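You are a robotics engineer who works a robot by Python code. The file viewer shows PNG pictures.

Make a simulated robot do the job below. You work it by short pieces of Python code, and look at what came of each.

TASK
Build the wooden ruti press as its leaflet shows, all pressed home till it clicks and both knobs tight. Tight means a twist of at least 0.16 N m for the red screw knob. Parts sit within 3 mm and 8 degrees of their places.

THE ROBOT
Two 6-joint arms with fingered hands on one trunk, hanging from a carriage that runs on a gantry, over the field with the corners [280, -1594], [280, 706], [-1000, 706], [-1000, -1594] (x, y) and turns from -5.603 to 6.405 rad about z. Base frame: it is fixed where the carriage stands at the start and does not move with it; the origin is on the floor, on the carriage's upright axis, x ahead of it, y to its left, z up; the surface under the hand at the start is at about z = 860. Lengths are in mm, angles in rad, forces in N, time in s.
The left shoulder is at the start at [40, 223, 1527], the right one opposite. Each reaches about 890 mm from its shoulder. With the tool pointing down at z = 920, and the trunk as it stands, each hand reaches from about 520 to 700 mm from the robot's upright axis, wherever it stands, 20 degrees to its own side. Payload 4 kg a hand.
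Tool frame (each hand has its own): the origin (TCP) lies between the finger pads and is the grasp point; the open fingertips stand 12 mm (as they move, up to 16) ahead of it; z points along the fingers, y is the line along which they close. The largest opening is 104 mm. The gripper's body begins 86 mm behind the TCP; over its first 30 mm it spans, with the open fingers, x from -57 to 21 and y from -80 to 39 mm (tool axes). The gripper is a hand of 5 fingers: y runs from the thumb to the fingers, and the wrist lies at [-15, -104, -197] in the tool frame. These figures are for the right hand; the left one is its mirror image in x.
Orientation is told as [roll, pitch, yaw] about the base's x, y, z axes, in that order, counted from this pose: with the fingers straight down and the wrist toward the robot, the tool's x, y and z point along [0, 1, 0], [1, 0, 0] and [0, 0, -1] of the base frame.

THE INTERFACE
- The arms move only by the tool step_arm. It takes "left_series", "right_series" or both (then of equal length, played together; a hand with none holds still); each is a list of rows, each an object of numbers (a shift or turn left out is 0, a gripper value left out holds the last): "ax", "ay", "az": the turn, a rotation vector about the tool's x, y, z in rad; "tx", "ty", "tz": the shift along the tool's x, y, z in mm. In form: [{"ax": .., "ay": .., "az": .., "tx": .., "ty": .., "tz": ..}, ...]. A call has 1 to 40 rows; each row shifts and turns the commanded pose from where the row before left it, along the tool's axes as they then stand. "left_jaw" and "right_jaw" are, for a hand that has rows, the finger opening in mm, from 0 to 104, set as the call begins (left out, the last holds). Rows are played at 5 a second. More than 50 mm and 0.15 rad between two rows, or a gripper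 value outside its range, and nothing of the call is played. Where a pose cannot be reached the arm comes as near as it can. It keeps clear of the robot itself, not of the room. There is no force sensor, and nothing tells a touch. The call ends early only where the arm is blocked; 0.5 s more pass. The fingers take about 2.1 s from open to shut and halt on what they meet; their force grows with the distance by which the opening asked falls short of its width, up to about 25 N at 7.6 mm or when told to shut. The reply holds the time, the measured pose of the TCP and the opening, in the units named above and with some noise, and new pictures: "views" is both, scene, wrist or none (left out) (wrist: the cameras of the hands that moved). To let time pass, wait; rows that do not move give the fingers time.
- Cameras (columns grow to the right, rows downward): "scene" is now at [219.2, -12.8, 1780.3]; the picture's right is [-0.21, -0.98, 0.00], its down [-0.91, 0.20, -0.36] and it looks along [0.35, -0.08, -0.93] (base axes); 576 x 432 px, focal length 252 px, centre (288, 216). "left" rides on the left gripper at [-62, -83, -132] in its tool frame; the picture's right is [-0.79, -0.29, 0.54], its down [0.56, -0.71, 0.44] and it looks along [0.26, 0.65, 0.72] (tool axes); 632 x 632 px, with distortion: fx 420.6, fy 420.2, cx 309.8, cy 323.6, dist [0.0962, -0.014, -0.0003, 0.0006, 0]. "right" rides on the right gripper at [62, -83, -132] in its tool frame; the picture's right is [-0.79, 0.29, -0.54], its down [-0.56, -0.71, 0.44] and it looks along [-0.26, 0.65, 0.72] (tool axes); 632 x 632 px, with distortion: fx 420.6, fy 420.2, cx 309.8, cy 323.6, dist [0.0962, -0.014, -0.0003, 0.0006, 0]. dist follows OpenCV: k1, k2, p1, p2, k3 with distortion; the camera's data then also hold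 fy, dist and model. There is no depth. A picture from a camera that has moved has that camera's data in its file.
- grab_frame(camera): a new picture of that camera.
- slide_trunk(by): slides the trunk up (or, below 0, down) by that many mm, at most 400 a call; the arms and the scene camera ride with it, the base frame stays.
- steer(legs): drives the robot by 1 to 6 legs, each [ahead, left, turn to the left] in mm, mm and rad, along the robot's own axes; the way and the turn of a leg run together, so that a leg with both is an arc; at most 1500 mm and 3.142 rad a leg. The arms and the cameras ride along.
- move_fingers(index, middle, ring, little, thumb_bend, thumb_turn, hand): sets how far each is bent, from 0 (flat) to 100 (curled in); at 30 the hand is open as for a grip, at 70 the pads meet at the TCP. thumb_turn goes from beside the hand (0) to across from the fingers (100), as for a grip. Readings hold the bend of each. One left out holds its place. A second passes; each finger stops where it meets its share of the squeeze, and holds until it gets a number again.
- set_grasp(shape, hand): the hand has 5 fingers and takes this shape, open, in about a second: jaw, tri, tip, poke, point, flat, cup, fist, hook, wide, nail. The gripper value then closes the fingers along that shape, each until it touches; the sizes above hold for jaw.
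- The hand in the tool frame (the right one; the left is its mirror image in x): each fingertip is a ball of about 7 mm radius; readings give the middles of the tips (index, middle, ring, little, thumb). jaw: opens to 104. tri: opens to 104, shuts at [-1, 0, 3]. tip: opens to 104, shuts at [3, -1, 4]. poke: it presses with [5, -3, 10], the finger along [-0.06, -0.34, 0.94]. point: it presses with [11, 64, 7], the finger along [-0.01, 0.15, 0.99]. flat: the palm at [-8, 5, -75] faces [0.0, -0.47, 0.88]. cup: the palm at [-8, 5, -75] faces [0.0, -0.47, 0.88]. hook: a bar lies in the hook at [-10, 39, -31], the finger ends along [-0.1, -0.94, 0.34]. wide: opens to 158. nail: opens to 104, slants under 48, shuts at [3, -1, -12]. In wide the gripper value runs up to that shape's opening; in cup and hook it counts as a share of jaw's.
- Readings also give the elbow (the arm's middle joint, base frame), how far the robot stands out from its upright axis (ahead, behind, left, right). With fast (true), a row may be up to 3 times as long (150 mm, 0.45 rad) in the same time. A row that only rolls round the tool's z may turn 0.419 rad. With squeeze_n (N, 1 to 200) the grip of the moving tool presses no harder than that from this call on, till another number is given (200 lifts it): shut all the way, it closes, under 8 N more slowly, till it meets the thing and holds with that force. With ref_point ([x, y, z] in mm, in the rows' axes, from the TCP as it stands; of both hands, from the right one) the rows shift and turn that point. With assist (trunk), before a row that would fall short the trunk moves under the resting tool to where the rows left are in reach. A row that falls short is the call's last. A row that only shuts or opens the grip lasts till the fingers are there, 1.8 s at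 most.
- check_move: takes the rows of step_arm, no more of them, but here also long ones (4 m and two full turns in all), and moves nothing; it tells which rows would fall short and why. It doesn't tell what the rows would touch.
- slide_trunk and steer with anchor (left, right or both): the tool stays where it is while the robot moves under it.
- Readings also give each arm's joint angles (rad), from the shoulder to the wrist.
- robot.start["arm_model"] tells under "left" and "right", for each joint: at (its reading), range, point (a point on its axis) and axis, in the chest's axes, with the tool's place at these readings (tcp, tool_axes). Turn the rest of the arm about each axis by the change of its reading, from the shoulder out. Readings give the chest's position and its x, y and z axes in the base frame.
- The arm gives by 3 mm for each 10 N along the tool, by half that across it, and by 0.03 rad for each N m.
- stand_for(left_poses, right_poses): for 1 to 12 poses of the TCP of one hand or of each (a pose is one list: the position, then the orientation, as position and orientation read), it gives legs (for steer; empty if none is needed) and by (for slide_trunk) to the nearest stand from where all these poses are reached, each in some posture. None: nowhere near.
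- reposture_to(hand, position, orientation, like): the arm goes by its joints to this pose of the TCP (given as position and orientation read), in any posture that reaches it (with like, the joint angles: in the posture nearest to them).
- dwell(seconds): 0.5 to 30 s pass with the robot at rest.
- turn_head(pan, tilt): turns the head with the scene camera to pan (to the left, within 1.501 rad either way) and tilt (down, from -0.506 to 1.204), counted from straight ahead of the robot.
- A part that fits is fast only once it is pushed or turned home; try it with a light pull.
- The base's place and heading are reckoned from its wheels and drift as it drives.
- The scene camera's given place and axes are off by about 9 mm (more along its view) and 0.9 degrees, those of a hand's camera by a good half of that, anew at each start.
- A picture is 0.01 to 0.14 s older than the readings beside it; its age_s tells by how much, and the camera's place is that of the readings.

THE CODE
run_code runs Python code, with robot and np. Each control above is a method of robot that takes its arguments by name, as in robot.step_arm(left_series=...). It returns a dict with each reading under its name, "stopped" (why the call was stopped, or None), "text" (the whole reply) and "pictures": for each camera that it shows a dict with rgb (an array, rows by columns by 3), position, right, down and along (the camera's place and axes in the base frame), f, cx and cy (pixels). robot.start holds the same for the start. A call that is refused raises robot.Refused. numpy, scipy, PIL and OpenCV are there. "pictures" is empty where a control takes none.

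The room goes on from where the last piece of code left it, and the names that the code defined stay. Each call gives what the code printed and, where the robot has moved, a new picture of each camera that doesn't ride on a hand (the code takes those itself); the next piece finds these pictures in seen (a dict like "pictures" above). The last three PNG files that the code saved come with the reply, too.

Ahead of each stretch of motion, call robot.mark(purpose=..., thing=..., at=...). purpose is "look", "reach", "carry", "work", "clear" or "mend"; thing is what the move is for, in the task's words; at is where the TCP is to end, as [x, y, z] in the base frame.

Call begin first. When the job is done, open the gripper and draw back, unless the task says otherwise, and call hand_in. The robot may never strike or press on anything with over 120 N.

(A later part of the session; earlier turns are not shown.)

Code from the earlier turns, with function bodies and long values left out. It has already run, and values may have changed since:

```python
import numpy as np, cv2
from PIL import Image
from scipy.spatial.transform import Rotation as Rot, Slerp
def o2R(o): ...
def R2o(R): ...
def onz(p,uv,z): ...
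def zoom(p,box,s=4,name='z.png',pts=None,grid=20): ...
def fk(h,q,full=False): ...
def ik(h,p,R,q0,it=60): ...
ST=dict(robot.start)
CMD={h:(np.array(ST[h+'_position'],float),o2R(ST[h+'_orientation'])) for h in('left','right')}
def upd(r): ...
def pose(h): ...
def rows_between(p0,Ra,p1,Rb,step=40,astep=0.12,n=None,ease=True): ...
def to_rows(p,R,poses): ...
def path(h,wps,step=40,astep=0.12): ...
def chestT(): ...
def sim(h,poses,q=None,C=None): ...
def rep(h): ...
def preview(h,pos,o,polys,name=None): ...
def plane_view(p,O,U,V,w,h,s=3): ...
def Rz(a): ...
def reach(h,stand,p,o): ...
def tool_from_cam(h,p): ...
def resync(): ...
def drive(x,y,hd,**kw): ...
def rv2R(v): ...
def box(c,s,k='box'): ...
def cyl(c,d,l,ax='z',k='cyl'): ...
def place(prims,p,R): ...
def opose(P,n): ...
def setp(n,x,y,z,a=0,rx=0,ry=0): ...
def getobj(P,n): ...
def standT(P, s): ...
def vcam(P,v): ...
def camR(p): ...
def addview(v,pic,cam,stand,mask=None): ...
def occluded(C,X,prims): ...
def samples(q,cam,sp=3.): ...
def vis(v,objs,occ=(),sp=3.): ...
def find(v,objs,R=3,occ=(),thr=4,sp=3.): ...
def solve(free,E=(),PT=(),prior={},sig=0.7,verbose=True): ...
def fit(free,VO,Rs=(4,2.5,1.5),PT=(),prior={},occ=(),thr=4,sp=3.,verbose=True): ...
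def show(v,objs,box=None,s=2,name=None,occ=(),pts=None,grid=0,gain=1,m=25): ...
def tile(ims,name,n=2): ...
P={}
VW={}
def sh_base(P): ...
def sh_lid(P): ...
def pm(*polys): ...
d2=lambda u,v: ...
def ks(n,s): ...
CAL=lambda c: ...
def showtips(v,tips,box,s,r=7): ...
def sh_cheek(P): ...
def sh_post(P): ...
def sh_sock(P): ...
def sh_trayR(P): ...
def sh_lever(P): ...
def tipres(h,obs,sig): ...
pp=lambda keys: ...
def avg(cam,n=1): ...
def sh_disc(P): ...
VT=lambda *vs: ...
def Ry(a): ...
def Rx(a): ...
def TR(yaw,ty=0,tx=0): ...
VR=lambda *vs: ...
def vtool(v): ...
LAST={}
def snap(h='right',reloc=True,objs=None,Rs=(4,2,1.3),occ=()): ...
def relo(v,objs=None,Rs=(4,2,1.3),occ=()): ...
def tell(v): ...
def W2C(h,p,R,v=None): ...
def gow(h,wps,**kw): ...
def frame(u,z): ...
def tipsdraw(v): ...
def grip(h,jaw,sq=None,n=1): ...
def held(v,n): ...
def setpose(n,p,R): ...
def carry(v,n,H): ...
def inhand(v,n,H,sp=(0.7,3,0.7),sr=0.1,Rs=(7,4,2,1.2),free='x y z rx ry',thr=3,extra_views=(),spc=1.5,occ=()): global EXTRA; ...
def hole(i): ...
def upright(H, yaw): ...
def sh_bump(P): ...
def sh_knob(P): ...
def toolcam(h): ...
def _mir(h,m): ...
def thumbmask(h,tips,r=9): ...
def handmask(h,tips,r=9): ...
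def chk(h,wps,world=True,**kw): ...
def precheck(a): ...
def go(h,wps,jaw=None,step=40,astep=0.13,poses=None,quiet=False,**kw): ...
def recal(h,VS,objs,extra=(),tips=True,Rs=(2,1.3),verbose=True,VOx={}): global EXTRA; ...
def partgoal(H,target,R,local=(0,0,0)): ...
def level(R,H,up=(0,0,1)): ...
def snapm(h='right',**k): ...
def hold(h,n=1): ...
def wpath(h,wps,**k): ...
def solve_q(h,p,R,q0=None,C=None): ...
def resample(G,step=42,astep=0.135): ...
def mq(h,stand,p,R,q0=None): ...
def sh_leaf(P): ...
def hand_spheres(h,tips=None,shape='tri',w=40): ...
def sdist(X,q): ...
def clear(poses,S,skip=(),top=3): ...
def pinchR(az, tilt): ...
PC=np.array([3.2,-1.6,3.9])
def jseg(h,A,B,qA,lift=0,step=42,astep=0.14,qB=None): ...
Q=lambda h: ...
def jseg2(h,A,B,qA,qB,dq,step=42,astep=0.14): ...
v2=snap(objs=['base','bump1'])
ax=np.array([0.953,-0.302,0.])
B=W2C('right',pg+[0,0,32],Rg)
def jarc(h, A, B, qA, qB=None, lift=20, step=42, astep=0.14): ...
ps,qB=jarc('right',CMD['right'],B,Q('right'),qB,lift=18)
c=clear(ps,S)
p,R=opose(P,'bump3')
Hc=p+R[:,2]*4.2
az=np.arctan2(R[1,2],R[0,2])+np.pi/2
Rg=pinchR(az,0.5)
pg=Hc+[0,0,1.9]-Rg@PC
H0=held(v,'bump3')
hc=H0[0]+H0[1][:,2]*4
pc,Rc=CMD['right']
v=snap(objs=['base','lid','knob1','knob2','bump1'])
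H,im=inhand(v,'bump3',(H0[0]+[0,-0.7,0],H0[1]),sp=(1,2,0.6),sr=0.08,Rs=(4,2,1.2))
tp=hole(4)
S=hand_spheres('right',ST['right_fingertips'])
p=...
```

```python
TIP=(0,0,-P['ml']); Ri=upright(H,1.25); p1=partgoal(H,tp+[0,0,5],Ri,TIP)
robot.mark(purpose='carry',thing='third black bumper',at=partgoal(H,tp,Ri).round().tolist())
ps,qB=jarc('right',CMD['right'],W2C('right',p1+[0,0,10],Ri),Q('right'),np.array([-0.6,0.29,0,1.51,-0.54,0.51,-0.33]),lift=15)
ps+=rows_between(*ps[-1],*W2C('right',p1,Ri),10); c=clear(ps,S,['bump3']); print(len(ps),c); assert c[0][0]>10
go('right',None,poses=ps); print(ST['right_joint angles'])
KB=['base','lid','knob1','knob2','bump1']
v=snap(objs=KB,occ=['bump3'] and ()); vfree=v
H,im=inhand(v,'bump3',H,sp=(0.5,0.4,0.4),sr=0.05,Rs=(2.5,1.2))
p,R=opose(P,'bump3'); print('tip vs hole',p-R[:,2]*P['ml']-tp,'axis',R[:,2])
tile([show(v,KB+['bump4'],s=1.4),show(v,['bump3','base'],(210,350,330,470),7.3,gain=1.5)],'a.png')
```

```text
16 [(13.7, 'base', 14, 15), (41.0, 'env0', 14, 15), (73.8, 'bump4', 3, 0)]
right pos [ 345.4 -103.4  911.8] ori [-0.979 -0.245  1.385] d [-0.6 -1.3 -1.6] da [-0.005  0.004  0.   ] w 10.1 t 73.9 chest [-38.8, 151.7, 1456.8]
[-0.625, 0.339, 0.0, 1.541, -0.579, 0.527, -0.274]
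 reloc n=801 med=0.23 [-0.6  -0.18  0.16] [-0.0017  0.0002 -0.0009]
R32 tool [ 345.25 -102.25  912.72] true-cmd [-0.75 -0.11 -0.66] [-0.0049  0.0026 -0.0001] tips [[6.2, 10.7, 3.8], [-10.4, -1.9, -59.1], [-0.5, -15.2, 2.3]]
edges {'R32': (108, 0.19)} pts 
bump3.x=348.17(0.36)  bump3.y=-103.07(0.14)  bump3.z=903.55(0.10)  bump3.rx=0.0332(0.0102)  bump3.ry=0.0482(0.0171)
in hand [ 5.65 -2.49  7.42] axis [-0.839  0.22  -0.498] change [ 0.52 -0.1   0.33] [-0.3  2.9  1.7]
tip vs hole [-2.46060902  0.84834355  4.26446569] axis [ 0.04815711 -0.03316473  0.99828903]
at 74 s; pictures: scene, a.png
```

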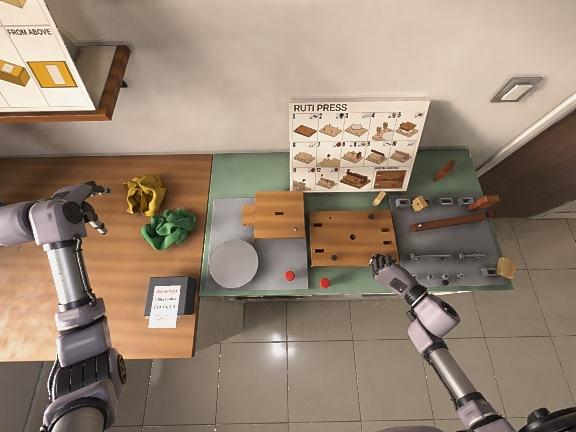

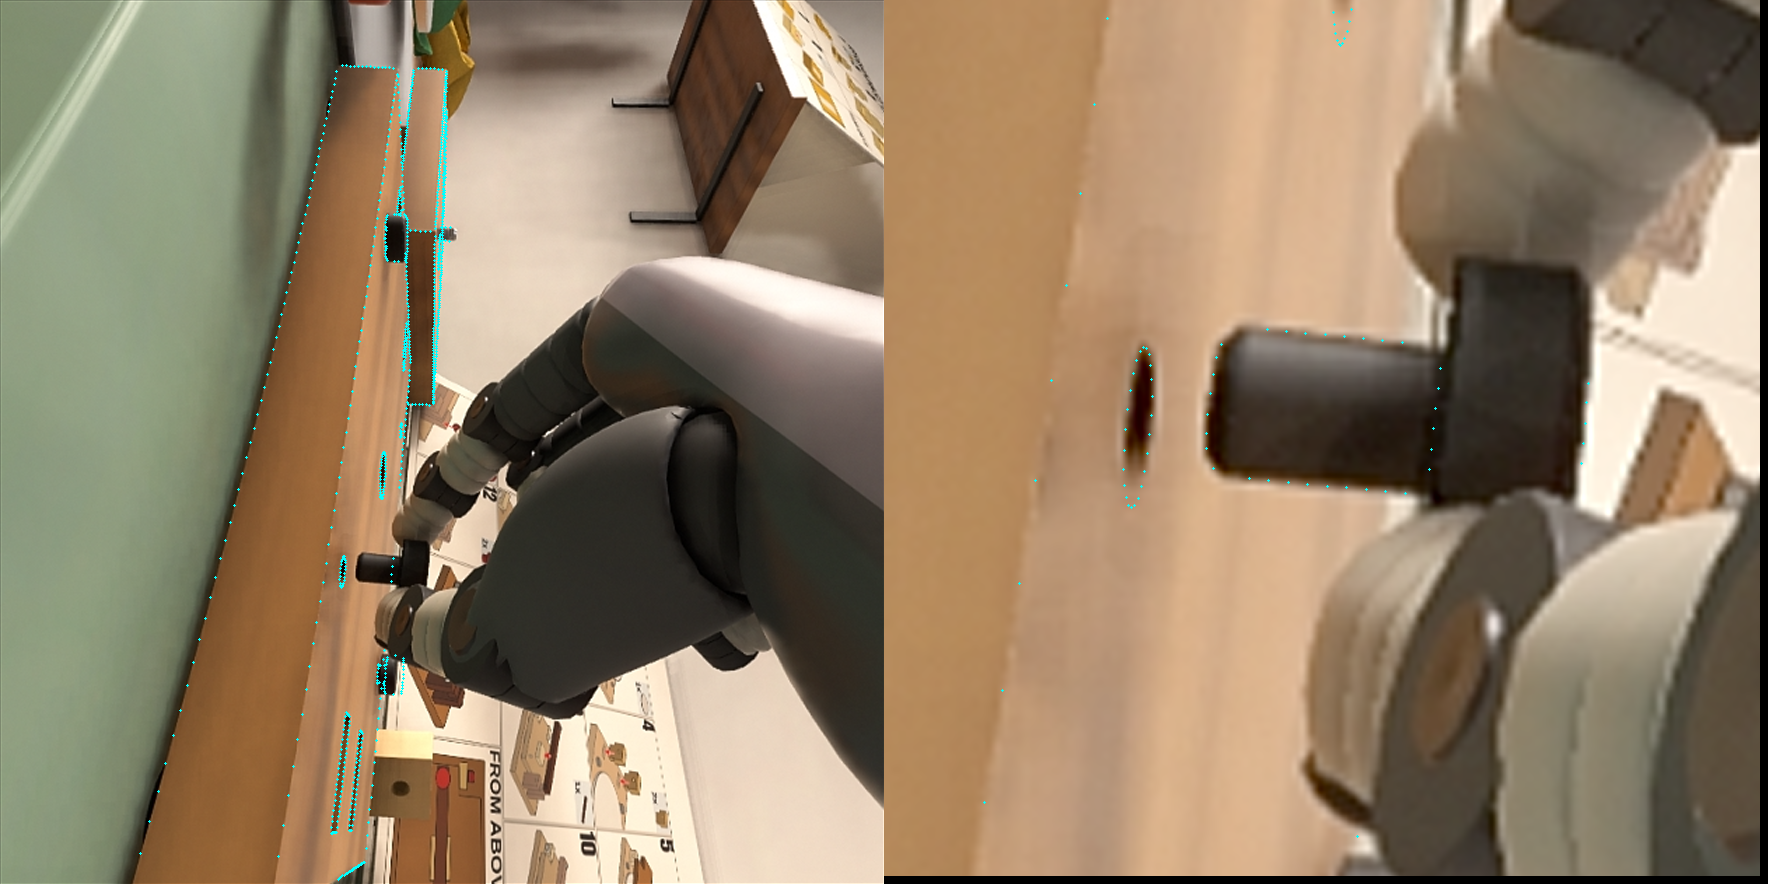

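```python
Ri=level(vtool(v)[1],H)
robot.mark(purpose='work',thing='third black bumper, into its hole',at=partgoal(H,tp,Ri).round().tolist())
gow('right',[(partgoal(H,tp+[0,0,2],Ri,TIP),Ri,2)])
v=snap(objs=KB); vfree=v
H,im=inhand(v,'bump3',H,sp=(0.3,0.3,0.3),sr=0.03,Rs=(2,1.2))
p,R=opose(P,'bump3'); e=p-R[:,2]*P['ml']-tp; print('tip vs hole',e,'axis',R[:,2])
Ri=vtool(v)[1]
gow('right',[(partgoal(H,tp+[0,0,0.8],Ri,TIP),Ri,3),(partgoal(H,tp+[0,0,-7],Ri,TIP),Ri,2)])
v=snap(objs=KB)
H2,im=inhand(v,'bump3',H,sp=(0.5,0.5,0.5),sr=0.1,Rs=(3,2,1.2),occ=['base'])
p,R=opose(P,'bump3'); print('tip vs hole',p-R[:,2]*P['ml']-tp,'axis',R[:,2])
tile([im,zoom(VW['R32']['pic'],(250,455,310,515),12,None,grid=10)],'a.png')
```

```text
right pos [ 347.8 -103.5  908.9] ori [-1.032 -0.221  1.397] d [ 0.4 -1.2 -2. ] da [-0.005  0.006 -0.   ] w 10.1 t 74.7 chest [-38.8, 151.8, 1456.8]
 reloc n=804 med=0.27 [ 0.13  0.79 -0.48] [-0.0004 -0.0011 -0.0006]
R33 tool [ 347.1  -102.85  909.62] true-cmd [-0.34 -0.56 -1.33] [-0.0028  0.0049  0.0017] tips [[6.2, 10.7, 3.8], [-10.4, -1.9, -59.1], [-0.5, -15.2, 2.3]]
edges {'R33': (102, 0.15)} pts 
bump3.x=350.51(0.27)  bump3.y=-103.93(0.11)  bump3.z=900.59(0.08)  bump3.rx=0.0041(0.0095)  bump3.ry=0.0044(0.0151)
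in hand [ 5.65 -2.47  7.5 ] axis [-0.84   0.218 -0.496] change [0.   0.02 0.08] [-0.   0.1  0.1]
tip vs hole [ 0.40719445 -0.36507396  1.28227393] axis [ 0.00440892 -0.00406182  0.99998203]
right pos [ 346.8 -102.1  901.5] ori [-1.032 -0.221  1.397] d [-0.2 -0.2 -1.2] da [-0.005  0.006 -0.   ] w 11.3 t 76.0 chest [-38.9, 151.8, 1456.8]
 reloc n=613 med=0.22 [-1.56 -0.34 -0.54] [-0.0002 -0.0006 -0.0013]
R34 tool [ 346.39 -102.04  902.05] true-cmd [-0.65 -0.12 -0.61] [-0.004   0.0057  0.0006] tips [[5.6, 11.2, 5.0], [-10.4, -1.9, -59.1], [-0.5, -15.2, 2.3]]
edges {'R34': (72, 0.16)} pts 
bump3.x=349.86(0.46)  bump3.y=-103.18(0.18)  bump3.z=893.17(0.07)  bump3.rx=-0.0267(0.0112)  bump3.ry=0.0219(0.0120)
in hand [ 5.48 -2.47  7.49] axis [-0.84   0.249 -0.482] change [-0.17  0.   -0.01] [ 1.1  0.6 -1.5]
tip vs hole [-0.45100626  0.01179221 -6.13500193] axis [0.02192139 0.0266937  0.99940327]
at 76 s; pictures: scene, a.png
```

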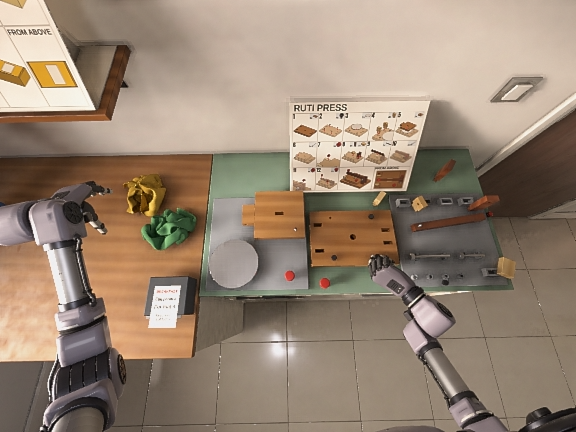

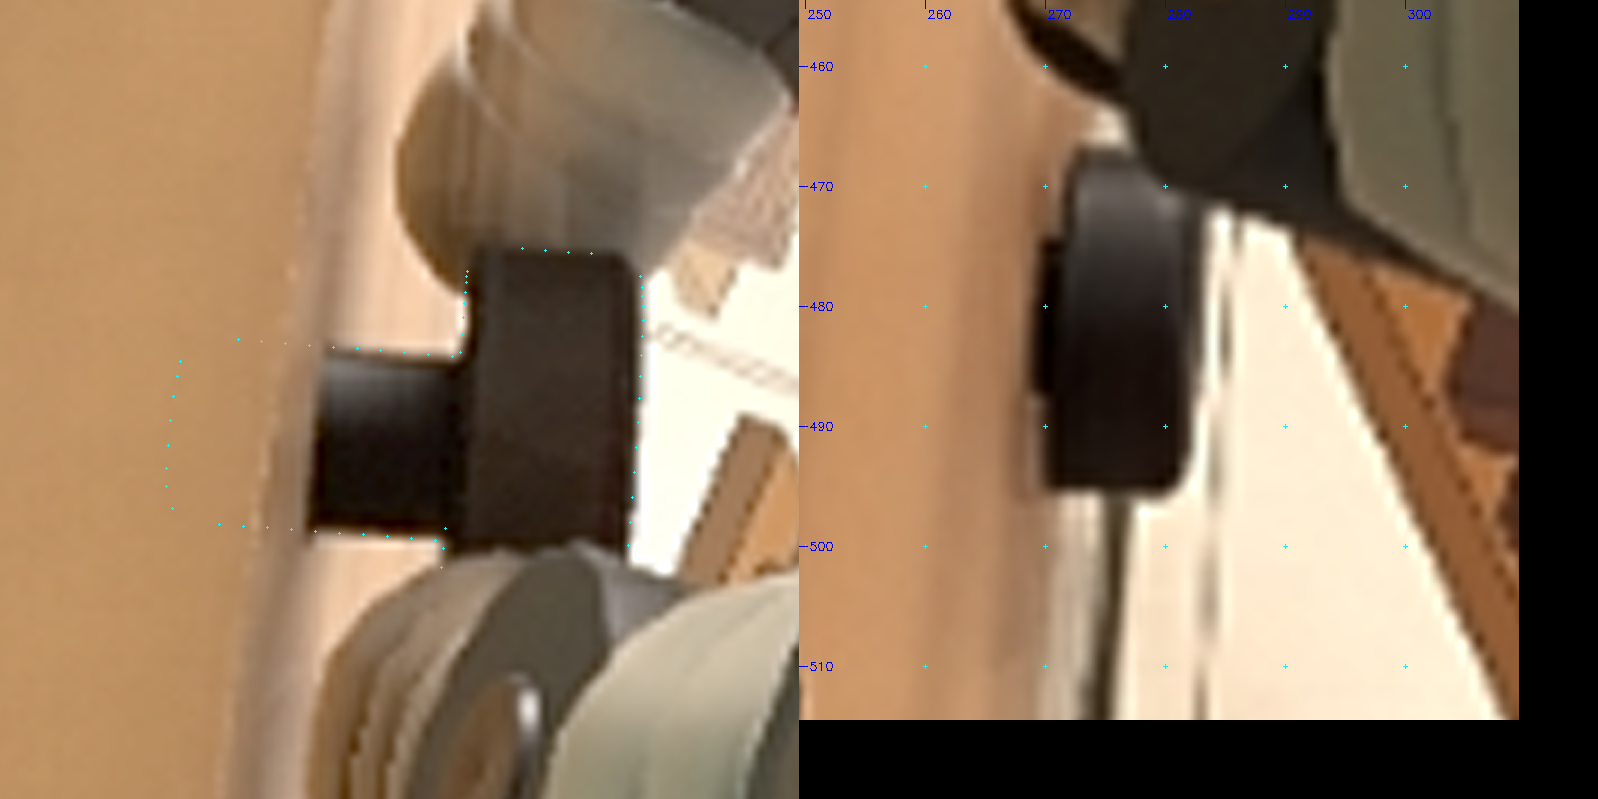

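```python
setp('bump3',*(hole(4)+[0,0,2])); setp('bump4',*(hole(3)+[0,0,2]))
Xb=onz(vcam(P,'S0'),(371,280),887)[0]; setp('bump2',Xb[0],Xb[1],880); Bh=np.array([Xb[0],Xb[1],884.2]); print(Xb)
S=hand_spheres('right',shape='tip',w=30)
for cz in(1457,1500,1540):
  for az in(1.3,1.6,1.9):
    for tl in(-0.3,0,0.2):
        R=pinchR(az,tl); p=Bh-R@PC; st=(-39,151,0.2,cz)
        print(cz,az,tl,clear((p,R),S,['bump2'],1),mq('right',st,p,R),mq('right',st,p+[0,0,50],R))
```

```text
[ 265.23654283 -309.5962407   887.        ]
1457 1.3 -0.3 [(7.6, 'env5', 10, 0)] 0.00/-0.5   -  
1457 1.3 0 [(7.1, 'env5', 10, 0)] 0.42/-0.6   -  
1457 1.3 0.2 [(6.7, 'env5', 10, 0)] 0.60/-0.9 0.35/-0.7
1457 1.6 -0.3 [(7.4, 'env6', 14, 0)] 0.35/-0.7   -  
1457 1.6 0 [(7.5, 'env6', 14, 0)] 0.56/-0.9 0.31/-0.7
1457 1.6 0.2 [(7.5, 'env6', 14, 0)] 0.75/-1.2 0.55/-1.0
1457 1.9 -0.3 [(2.2, 'env6', 14, 0)] 0.54/-1.0 0.22/-0.9
1457 1.9 0 [(2.4, 'env6', 14, 0)] 0.71/-1.2 0.50/-1.0
1457 1.9 0.2 [(2.4, 'env6', 14, 0)] 0.55/-1.5 0.67/-1.3
1500 1.3 -0.3 [(7.6, 'env5', 10, 0)] 0.41/-0.5   -  
1500 1.3 0 [(7.1, 'env5', 10, 0)] 0.59/-0.8 0.38/-0.6
1500 1.3 0.2 [(6.7, 'env5', 10, 0)] 0.76/-1.1 0.57/-0.9
1500 1.6 -0.3 [(7.4, 'env6', 14, 0)] 0.57/-0.8 0.29/-0.7
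1500 1.6 0 [(7.5, 'env6', 14, 0)] 0.73/-1.1 0.53/-0.9
1500 1.6 0.2 [(7.5, 'env6', 14, 0)] 0.70/-1.3 0.72/-1.2
1500 1.9 -0.3 [(2.2, 'env6', 14, 0)] 0.58/-1.1 0.51/-1.0
1500 1.9 0 [(2.4, 'env6', 14, 0)] 0.69/-1.3 0.68/-1.2
1500 1.9 0.2 [(2.4, 'env6', 14, 0)] 0.50/-1.5 0.56/-1.4
1540 1.3 -0.3 [(7.6, 'env5', 10, 0)] 0.59/-0.7 0.34/-0.5
1540 1.3 0 [(7.1, 'env5', 10, 0)] 0.74/-0.9 0.55/-0.8
1540 1.3 0.2 [(6.7, 'env5', 10, 0)] 0.87/-1.1 0.72/-1.0
1540 1.6 -0.3 [(7.4, 'env6', 14, 0)] 0.63/-1.0 0.53/-0.8
1540 1.6 0 [(7.5, 'env6', 14, 0)] 0.85/-1.2 0.69/-1.0
1540 1.6 0.2 [(7.5, 'env6', 14, 0)] 0.65/-1.4 0.72/-1.3
1540 1.9 -0.3 [(2.2, 'env6', 14, 0)] 0.48/-1.2 0.59/-1.1
1540 1.9 0 [(2.4, 'env6', 14, 0)] 0.63/-1.4 0.71/-1.3
1540 1.9 0.2 [(2.4, 'env6', 14, 0)] 0.49/-1.5 0.50/-1.5
at 76 s; pictures: none, as the robot has not moved
```

```python
LAST['right']=vfree
Rg=pinchR(1.6,0.08); pg=Bh-Rg@PC
A=(CMD['right'][0]+[-3,0,22],CMD['right'][1]); B=W2C('right',pg+[0,0,45],Rg)
qB=solve_q('right',*B,np.array([-0.7,1.3,0,1.6,2.1,-0.9,-1.9])); print(qB.round(2))
qA=ik('right',chestT()[1].T@(A[0]-chestT()[0]),chestT()[1].T@A[1],Q('right'))[0]
ps,qB=jarc('right',A,B,qA,qB,lift=20); c=clear(ps,S); print(len(ps),c,np.round([R2o(R) for p,R in ps],1).T); assert c[0][0]>10
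robot.mark(purpose='reach',thing='black bumper at the front of the right tray',at=pg.round().tolist())
go('right',None,jaw=30,poses=hold('right')+[A]+ps,squeeze_n=200); print(ST['right_joint angles'])
v=snap(objs=['base','trayR','bump1','knob1','knob2'])
tile([show(v,['base','trayR','bump2','bump3'],s=1.4),show(v,['bump2'],'auto',884,gain=1.5,m=35)],'a.png')
```

```text
[-0.74  1.33  0.    1.56  2.28 -0.86 -1.8 ]
17 [(22.8, 'bump3', 10, 0), (26.0, 'base', 14, 0), (36.8, 'bump2', 14, 16)] [[-1.  -0.9 -0.8 -0.8 -0.7 -0.7 -0.6 -0.6 -0.5 -0.4 -0.3 -0.2 -0.1 -0.
   0.   0.1  0.1]
 [-0.3 -0.3 -0.3 -0.2 -0.1 -0.1  0.   0.1  0.1  0.2  0.3  0.3  0.2  0.2
   0.1  0.  -0. ]
 [ 1.3  1.1  1.   1.1  1.2  1.3  1.4  1.5  1.6  1.7  1.8  1.8  1.8  1.7
   1.6  1.5  1.4]]
right pos [ 268.8 -310.5  933.6] ori [ 0.085 -0.039  1.366] d [-0.5 -2.2 -0.6] da [ 0.002 -0.001 -0.002] w 32.0 t 82.5 chest [-38.7, 151.8, 1456.8]
[-0.656, 1.094, 0.0, 1.197, -0.951, 1.089, 1.051]
 reloc n=336 med=0.27 [-1.22  0.7   1.4 ] [-0.0004 -0.0006 -0.0036]
R35 tool [ 268.53 -308.73  934.88] true-cmd [-0.8  -0.44  0.7 ] [ 0.0004 -0.0004 -0.007 ] tips [[7.1, 20.5, 3.7], [-11.0, -4.3, -47.3], [0.0, -23.6, 3.2]]
at 82 s; pictures: scene, a.png
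```

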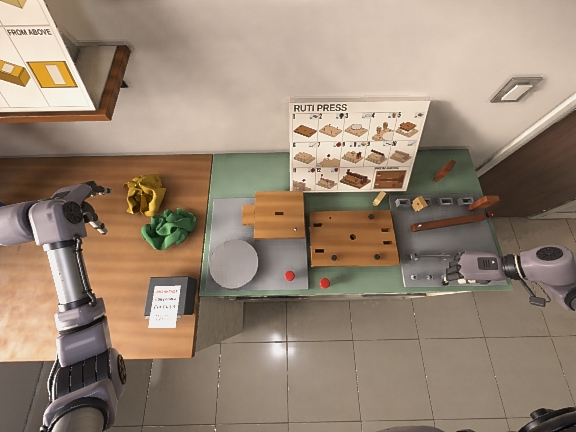

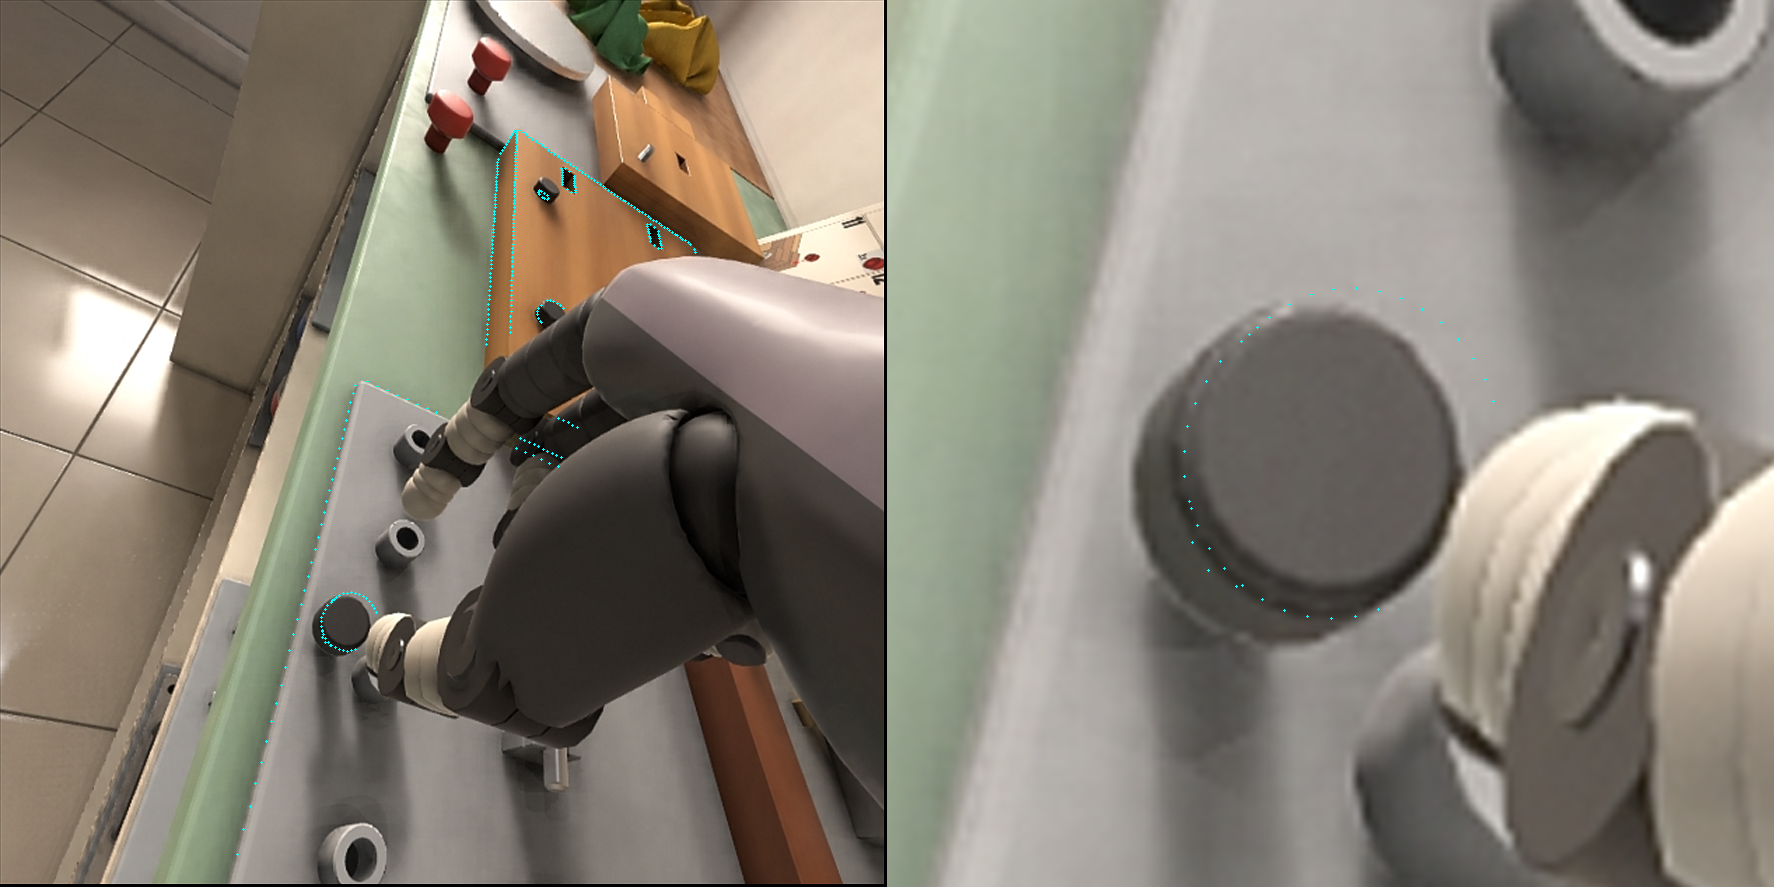

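```python
VW[v]['mask']=thumbmask('right',VW[v]['tips']); X=onz(vcam(P,v),(245.5,445),884)[0]; setp('bump2',X[0],X[1],880)
fit(ks('bump2','x y'),{v:['bump2']},Rs=(4,2,1.2),sp=1.5); Bh=np.array([P['bump2.x'],P['bump2.y'],884.2]); pg=Bh-Rg@PC
print('ring tops',onz(vcam(P,v),[(290,385),(256,613)],881))
gow('right',[(pg+[0,0,14],Rg,20),(pg,Rg,7)],jaw=27)
vv=v; v=snap(objs=['base','trayR','bump1','knob1','knob2']); VW[v]['mask']=thumbmask('right',VW[v]['tips'])
fit(ks('bump2','x y'),{v:['bump2']},Rs=(4,2,1.2),sp=1.5)
H0=held(v,'bump2'); hc=H0[0]+H0[1][:,2]*4; print('head',hc)
tile([show(v,['base','trayR'],s=1.4),show(v,['bump2'],'auto',884,gain=1.5,m=35)],'a.png')
```

```text
edges {'R35': (79, 0.29)} pts 
bump2.x=262.79(0.08)  bump2.y=-311.46(0.08)
ring tops [[ 282.88098522 -271.1678345   881.        ]
 [ 281.84936051 -370.46200394  881.        ]]
right pos [ 266.4 -311.3  886.7] ori [ 0.094 -0.028  1.374] d [-1.  -1.  -0.4] da [-0.004  0.005 -0.003] w 24.3 t 83.7 chest [-38.8, 151.8, 1456.8]
 reloc n=363 med=0.24 [-0.05  0.69  0.01] [-0.0002  0.0017 -0.0007]
R36 tool [ 267.71 -309.28  887.58] true-cmd [0.36 0.99 0.43] [-0.0042  0.0037 -0.0023] tips [[7.3, 20.1, 4.0], [-11.0, -4.3, -47.3], [0.2, -21.6, 2.6]]
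edges {'R36': (103, 0.25)} pts 
bump2.x=264.68(0.06)  bump2.y=-311.09(0.06)
head [ 2.28794915 -2.46433794  3.73958138]
at 84 s; pictures: scene, a.png
```

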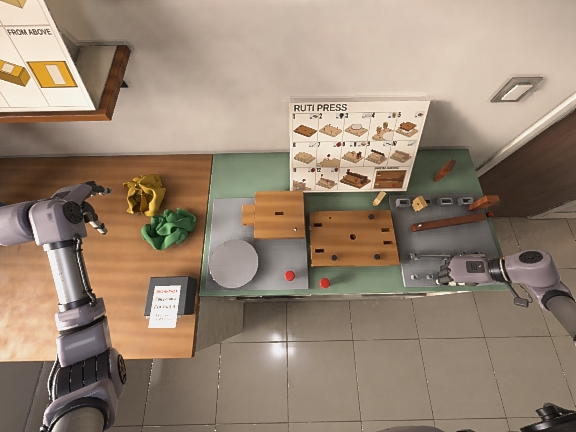

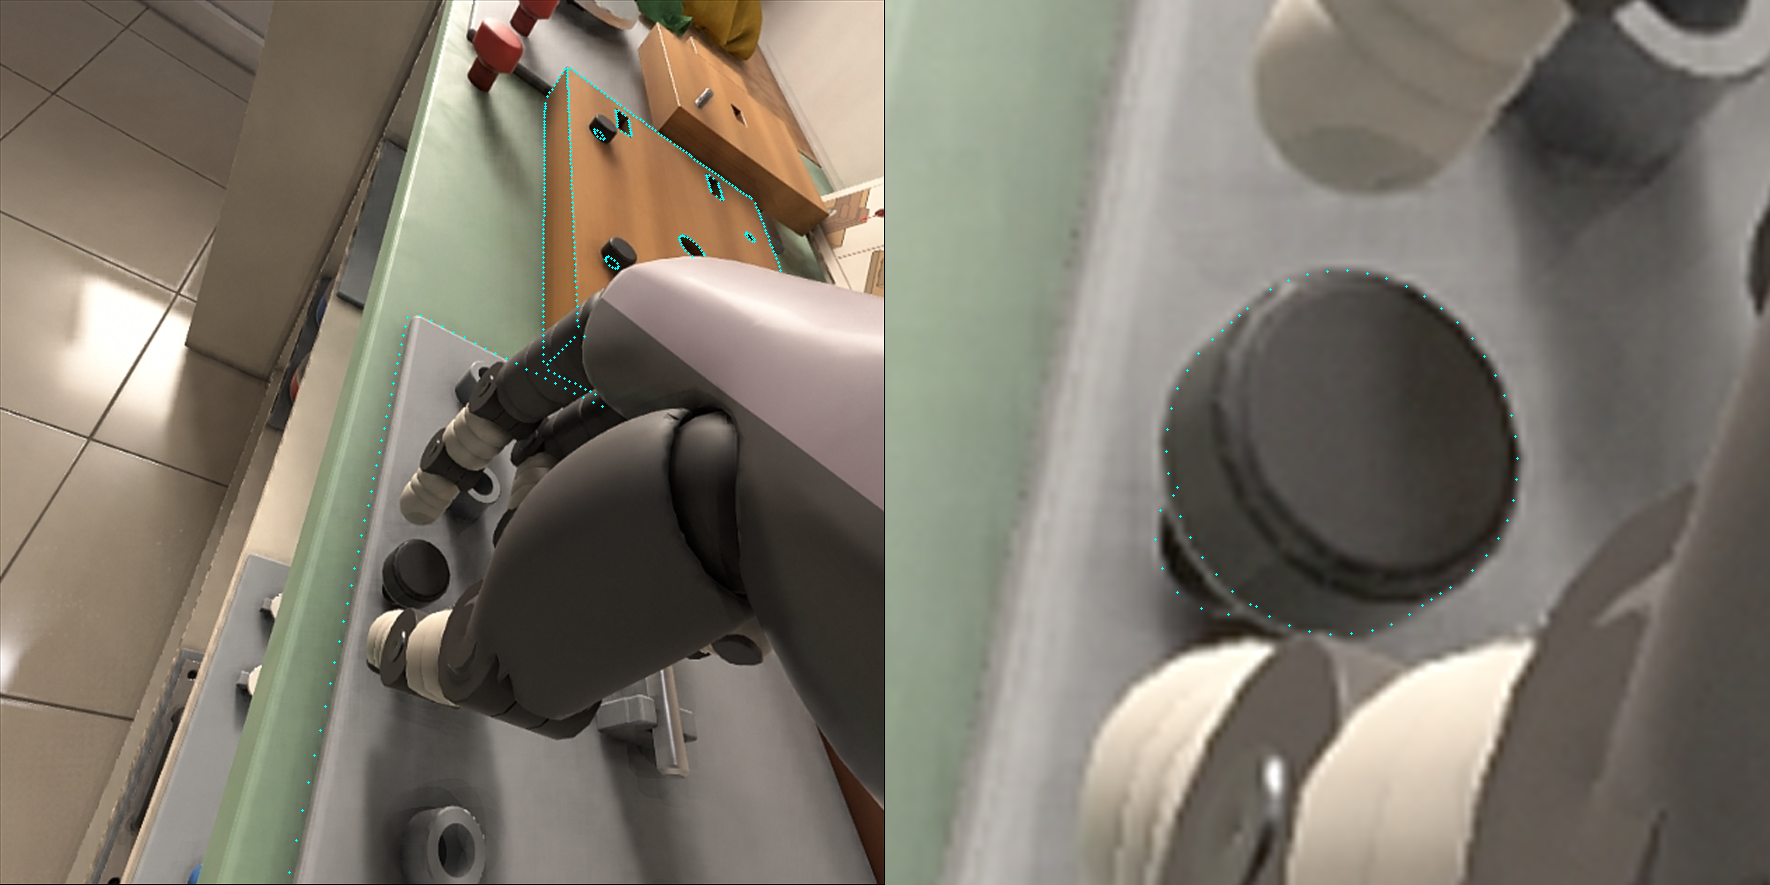

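```python
grip('right',0,8)
tp=hole(1)
robot.mark(purpose='carry',thing='fourth black bumper',at=tp.round().tolist())
pc,Rc=CMD['right']; go('right',[(pc+[0,0,14],None,7),(pc+[8,5,50],None,20)])
v=snap(objs=['base','trayR','bump1','knob1','knob2'])
H,im=inhand(v,'bump2',(H0[0]+[0.3,0.3,0],H0[1]),sp=(1,2,0.5),sr=0.06,Rs=(4,2,1.2)); print('head',H[0]+H[1][:,2]*4)
Image.fromarray(im).save('a.png')
def jarc(h,A,B,qA,qB=None,lift=20,step=42,astep=0.14):
    c,Rc=chestT(); qB=solve_q(h,B[0],B[1],qA) if qB is None else ik(h,Rc.T@(B[0]-c),Rc.T@B[1],qB)[0]
    ss=np.linspace(0,1,101); pa,Ra=fk(h,qA); pb,Rb=fk(h,qB); dq=np.zeros(3); G=[]
    q5=qA[5]+(qB[5]-qA[5])*ss; w=np.clip(np.abs(q5)-0.2,0,0.6) if qA[5]*qB[5]<0 else np.ones(101); w=np.r_[0,np.cumsum(w[1:]+1e-6)]; w/=w[-1]
    rA=Rot.from_matrix(A[1]@(Rc@Ra).T).as_rotvec(); rB=Rot.from_matrix(B[1]@(Rc@Rb).T).as_rotvec()
    for s,ws in zip(ss,w):
        up=np.array([0,0,lift*np.sin(np.pi*s)]); tg=pa*(1-s)+pb*s+up; q=qA+(qB-qA)*s
        d=(qB[4]-qA[4])*(ws-s); q[4]+=d; q[6]-=d*np.cos(q[5])*(1 if h=='right' else SGL)
        for k in range(6):
            qq=q.copy(); qq[[0,1,3]]+=dq; p,R,Pj,Aj=fk(h,qq,True); J=np.cross(Aj[:3],p-Pj[:3]).T
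            dq+=J.T@np.linalg.solve(J@J.T+50*np.eye(3),tg-p)
        G.append((A[0]*(1-s)+B[0]*s+up,rv2R(rA*(1-s)+rB*s)@Rc@R))
    return resample(G,step,astep),qB
SGL=1
S=hand_spheres('right',ST['right_fingertips'])
for yaw in(1.0,1.3):
    Ri=upright(H,yaw); p1=partgoal(H,tp+[0,0,5],Ri,TIP); B=W2C('right',p1+[0,0,20],Ri)
    qB=solve_q('right',*B,np.array([0,0,0,1.5,0.5,-1.2,-1])); ps,qB=jarc('right',CMD['right'],B,Q('right'),qB,lift=30)
    print(yaw,qB.round(2),len(ps),clear(ps,S,['bump2']),sim('right',ps))
    ps=rows_between(*CMD['right'],*B); print('straight',len(ps),sim('right',ps))
```

```text
grip None 12.7 [[7.1, 11.9, 3.8], [-10.5, -4.0, -51.6], [-1.0, -14.1, 3.3]] t 85.0
right pos [ 275.1 -305.7  936.9] ori [ 0.092 -0.024  1.375] d [-0.3 -0.4 -0.2] da [-0.008  0.003 -0.002] w 12.0 t 86.3 chest [-38.9, 151.8, 1456.7]
 reloc n=326 med=0.16 [ 0.06 -0.22  0.88] [ 0.0011  0.0011 -0.001 ]
R37 tool [ 275.62 -306.81  937.6 ] true-cmd [ 0.27 -1.54  0.46] [-0.0076  0.0019 -0.0031] tips [[7.2, 12.8, 4.3], [-9.9, -4.2, -55.8], [0.1, -15.1, 3.0]]
edges {'R37': (72, 0.26)} pts 
bump2.x=273.70(0.20)  bump2.y=-306.55(0.28)  bump2.z=930.43(0.43)  bump2.rx=-0.0443(0.0292)  bump2.ry=-0.0061(0.0162)
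in hand [ 1.28 -0.3   7.32] axis [ 0.105  0.067 -0.992] change [-0.94  1.97 -0.4 ] [ 2.2 -0.7  0.2]
head [ 1.69784105 -0.03704611  3.34823091]
1.0 [ 0.16  0.15  0.    1.59  0.73 -1.31 -0.79] 19 [(31.6, 'base', 14, 18), (48.8, 'env6', 14, 0), (56.5, 'bump3', 14, 10)] {'margin': np.float64(0.28), 'err': np.float64(0.5), 'jump': np.float64(0.21), 'q': array([ 0.16,  0.15,  0.  ,  1.59,  0.73, -1.31, -0.79])}
straight 11 {'margin': np.float64(0.59), 'err': np.float64(0.0), 'jump': np.float64(0.13), 'q': array([ 0.18,  0.33,  0.  ,  1.25, -2.13,  1.13,  2.07])}
1.3 [ 0.27  0.17  0.    1.45  0.85 -1.48 -1.06] 20 [(31.6, 'base', 14, 19), (48.7, 'env6', 14, 0), (57.5, 'bump3', 14, 10)] {'margin': np.float64(0.27), 'err': np.float64(0.2), 'jump': np.float64(0.25), 'q': array([ 0.27,  0.17,  0.  ,  1.45,  0.85, -1.48, -1.06])}
straight 11 {'margin': np.float64(0.61), 'err': np.float64(0.0), 'jump': np.float64(0.13), 'q': array([ 0.3 ,  0.32,  0.  ,  1.08, -2.09,  1.32,  1.77])}
at 86 s; pictures: scene, a.png
```

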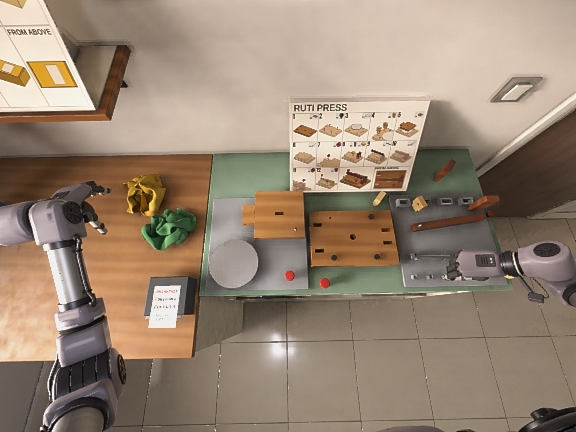

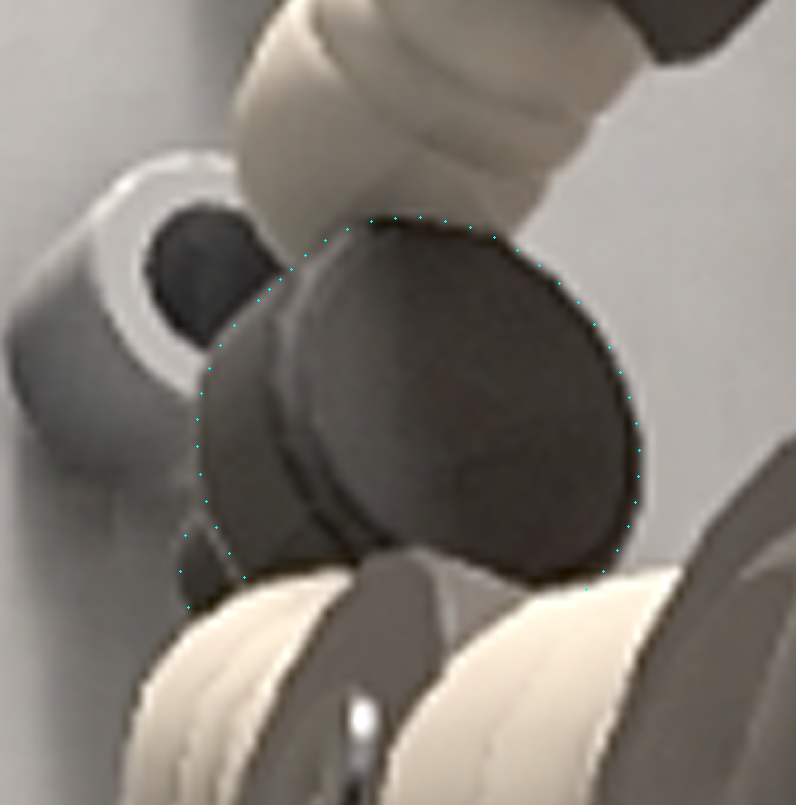

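```python
Ri=upright(H,1.3); p1=partgoal(H,tp+[0,0,5],Ri,TIP)
ps=wpath('right',[(p1+[-12,-20,28],Ri,45),(p1+[0,0,8],Ri,16),(p1,Ri,8)]); print(clear(ps,S,['bump2']))
go('right',None,poses=ps)
KB=['base','lid','knob1','knob2','bump1']
v=snap(objs=KB); vfree=v
H,im=inhand(v,'bump2',H,sp=(0.5,0.5,0.3),sr=0.04,Rs=(2.5,1.2)); print('head',H[0]+H[1][:,2]*4)
p,R=opose(P,'bump2'); print('tip vs hole',p-R[:,2]*P['ml']-tp,'axis',R[:,2])
tile([show(v,KB,s=1.4),show(v,['bump2','base'],(230,350,350,470),7.3,gain=1.5)],'a.png')
```

```text
[(11.6, 'base', 14, 11), (33.2, 'env9', 14, 2), (39.6, 'bump3', 10, 4)]
right pos [491.4  37.8 908.9] ori [ 0.107 -0.072  1.299] d [-0.6  0.8 -2.1] da [-0.002  0.002 -0.   ] w 11.4 t 89.2 chest [-38.9, 151.8, 1456.8]
 reloc n=515 med=0.20 [ 1.16  0.02 -0.53] [ 0.0001 -0.0007 -0.0015]
R38 tool [493.71  36.87 909.07] true-cmd [ 1.74 -0.15 -1.93] [-0.0019  0.002  -0.0022] tips [[7.7, 13.3, 5.0], [-9.5, -3.1, -55.2], [0.1, -15.1, 3.0]]
edges {'R38': (70, 0.17)} pts 
bump2.x=491.88(0.14)  bump2.y=37.29(0.19)  bump2.z=901.85(0.26)  bump2.rx=-0.0017(0.0250)  bump2.ry=-0.0038(0.0143)
in hand [ 1.1  -0.62  7.35] axis [ 0.11   0.073 -0.991] change [-0.18 -0.31  0.03] [ 0.3 -0.3  0. ]
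head [ 1.54137336 -0.32594922  3.38614116]
tip vs hole [1.59479904 1.06680213 2.53992061] axis [-0.00383344  0.00165486  0.99999128]
at 89 s; pictures: scene, a.png
```

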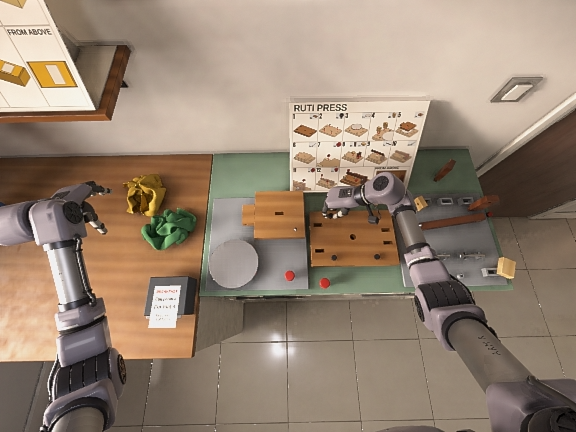

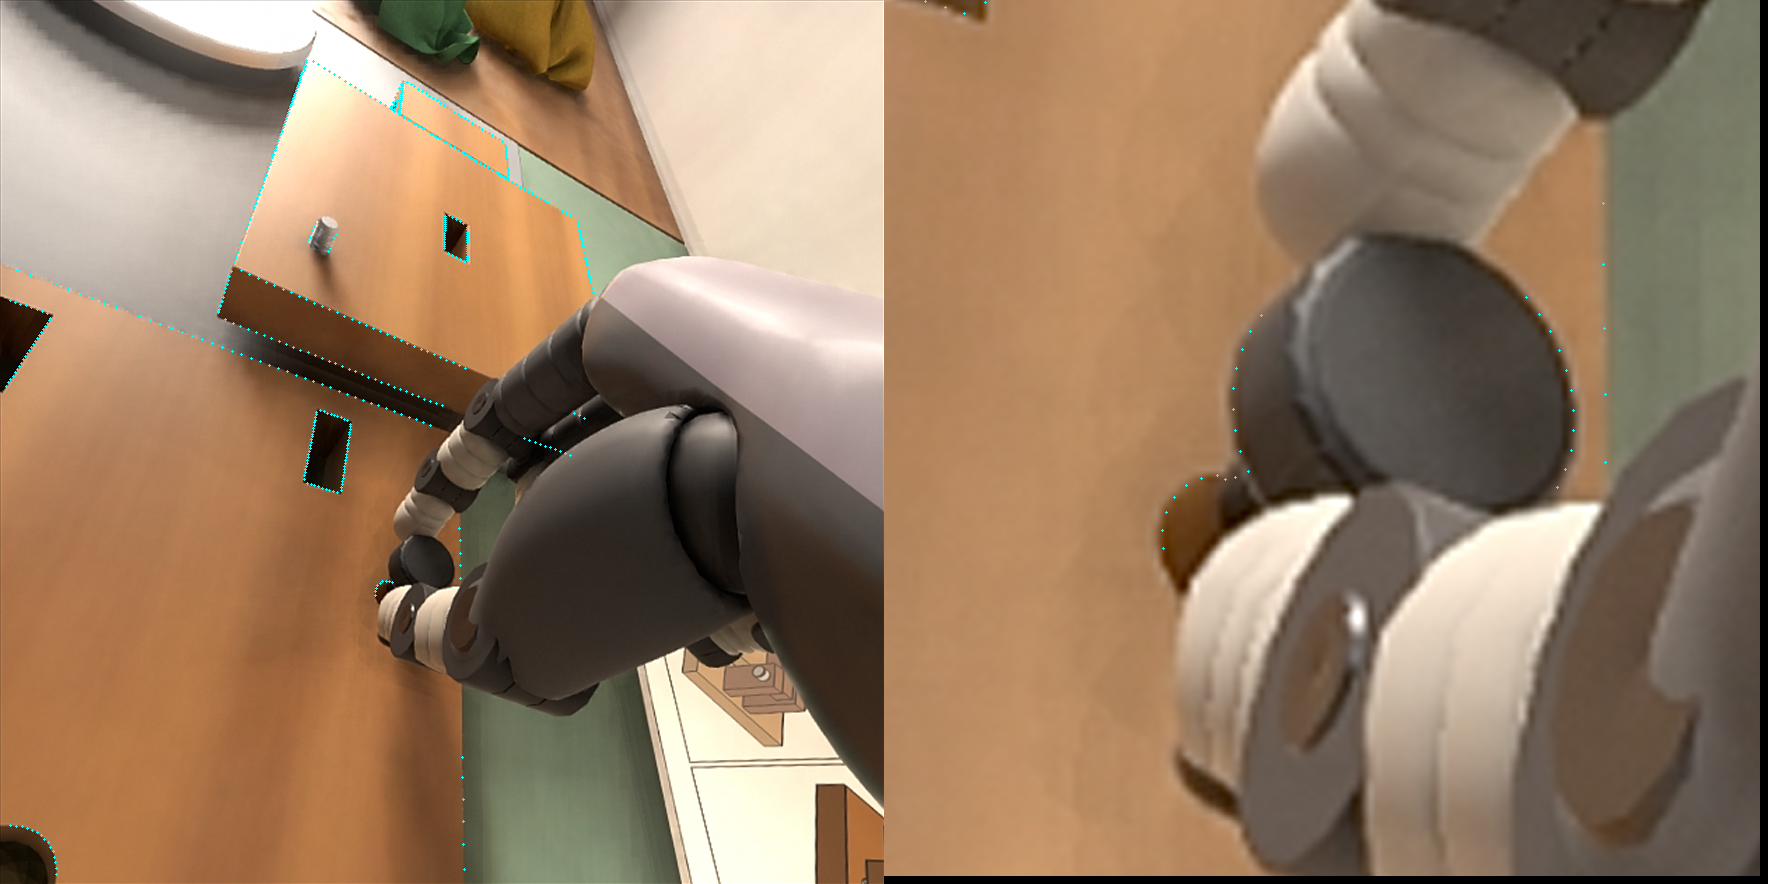

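```python
Ri=vtool(v)[1]
robot.mark(purpose='work',thing='fourth black bumper, into its hole',at=partgoal(H,tp,Ri).round().tolist())
gow('right',[(partgoal(H,tp+[0,0,1.5],Ri,TIP),Ri,1.3),(partgoal(H,tp+[0,0,-5.5],Ri,TIP),Ri,1.8)])
v=snap(objs=KB)
H2,im=inhand(v,'bump2',H,sp=(0.7,0.7,0.7),sr=0.1,Rs=(3,2,1.2),occ=['base'])
p,R=opose(P,'bump2'); print('tip vs hole',p-R[:,2]*P['ml']-tp,'axis',R[:,2])
Image.fromarray(im).save('a.png')
```

```text
right pos [491.3  35.9 900.7] ori [ 0.107 -0.072  1.299] d [ 0.9 -0.1 -2.3] da [-0.002  0.002 -0.   ] w 11.4 t 90.8 chest [-38.8, 151.8, 1456.8]
 reloc n=524 med=0.25 [-0.25  0.92  0.81] [-0.0004 -0.0012 -0.003 ]
R39 tool [492.29  35.42 901.47] true-cmd [ 1.91 -0.54 -1.49] [-0.003   0.0015 -0.0023] tips [[7.7, 13.3, 5.0], [-9.5, -3.1, -55.2], [-0.3, -14.9, 2.7]]
edges {'R39': (65, 0.15)} pts 
bump2.x=490.48(0.31)  bump2.y=35.71(0.35)  bump2.z=894.49(0.48)  bump2.rx=0.0400(0.0454)  bump2.ry=-0.0234(0.0396)
in hand [ 1.08 -0.71  7.1 ] axis [ 0.117  0.027 -0.993] change [-0.02 -0.09 -0.25] [-2.6 -0.4 -0.3]
tip vs hole [ 0.42411518 -0.01282109 -4.80301253] axis [-0.02337822 -0.03996875  0.9989274 ]
at 91 s; pictures: scene, a.png
```

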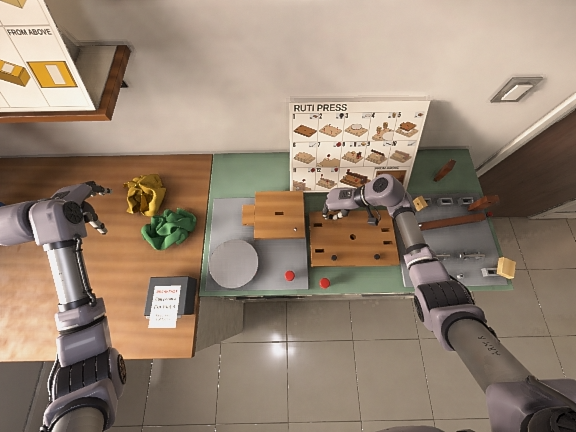

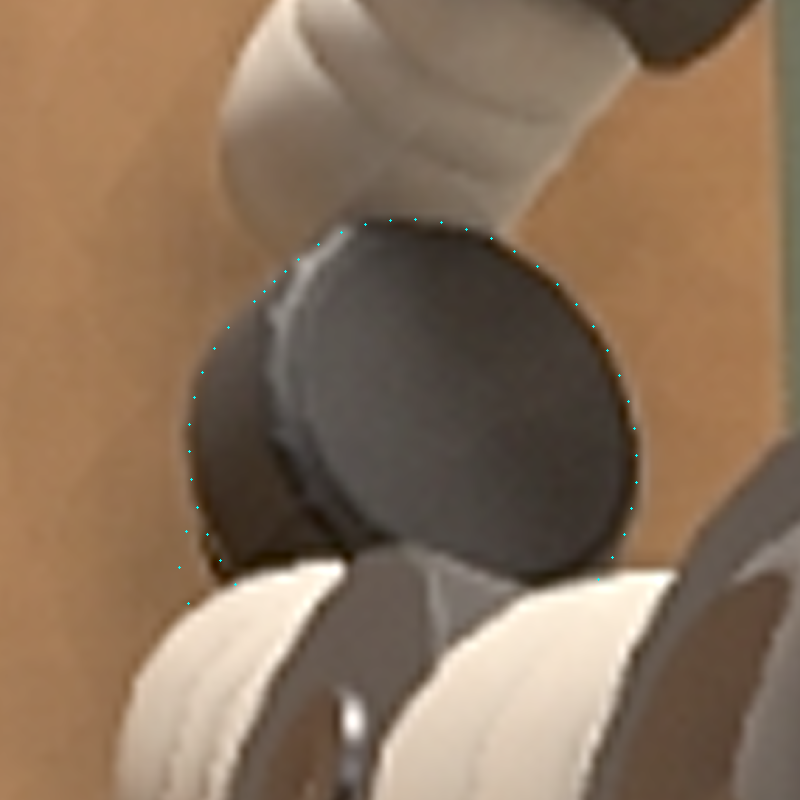

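```python
LAST['right']=vfree; setp('bump2',*(tp+[0,0,2]))
robot.mark(purpose='work',thing='black bumpers, press home',at=(tp+[0,0,18]).round().tolist())
pc,Rc=CMD['right']
go('right',None,jaw=28,poses=hold('right')+path('right',[(pc+[0,0,32],None,16)]),squeeze_n=200,quiet=True)
upd(robot.set_grasp(shape='poke',hand='right')); print(ST['right_fingertips'],ST['right_bend'],ST['right_gripper_width'])
v=snap(objs=KB); vfree=v
fit(['bump2.z'],{v:['bump2']},Rs=(4,2,1.2),occ=['base'],sp=1.5); print('gap',P['bump2.z']-tp[2])
tile([show(v,KB,s=1.4),show(v,['bump2'],(220,330,360,470),6.3,gain=1.5,pts=tipsdraw(v))],'a.png')
```

```text
[[6.1, 1.2, 3.7], [-10.0, -2.7, -41.2], [-26.7, -7.0, -51.1], [-42.3, -9.7, -55.3], [11.6, 0.1, -37.1]] [70.0, 90.0, 93.0, 91.0, 100.0, 93.0] 0.0
 reloc n=518 med=0.21 [ 0.24 -0.22  0.35] [-0.0002 -0.0011 -0.0011]
R40 tool [491.81  35.19 933.09] true-cmd [ 1.43 -0.76 -1.87] [-0.0013  0.002  -0.0023] tips [[6.1, 1.2, 3.7], [-10.0, -2.7, -41.2], [11.6, 0.1, -37.1]]
edges {'R40': (73, 0.41)} pts 
bump2.z=887.84(0.17)
gap 0.530066537626908
at 94 s; pictures: scene, a.png
```

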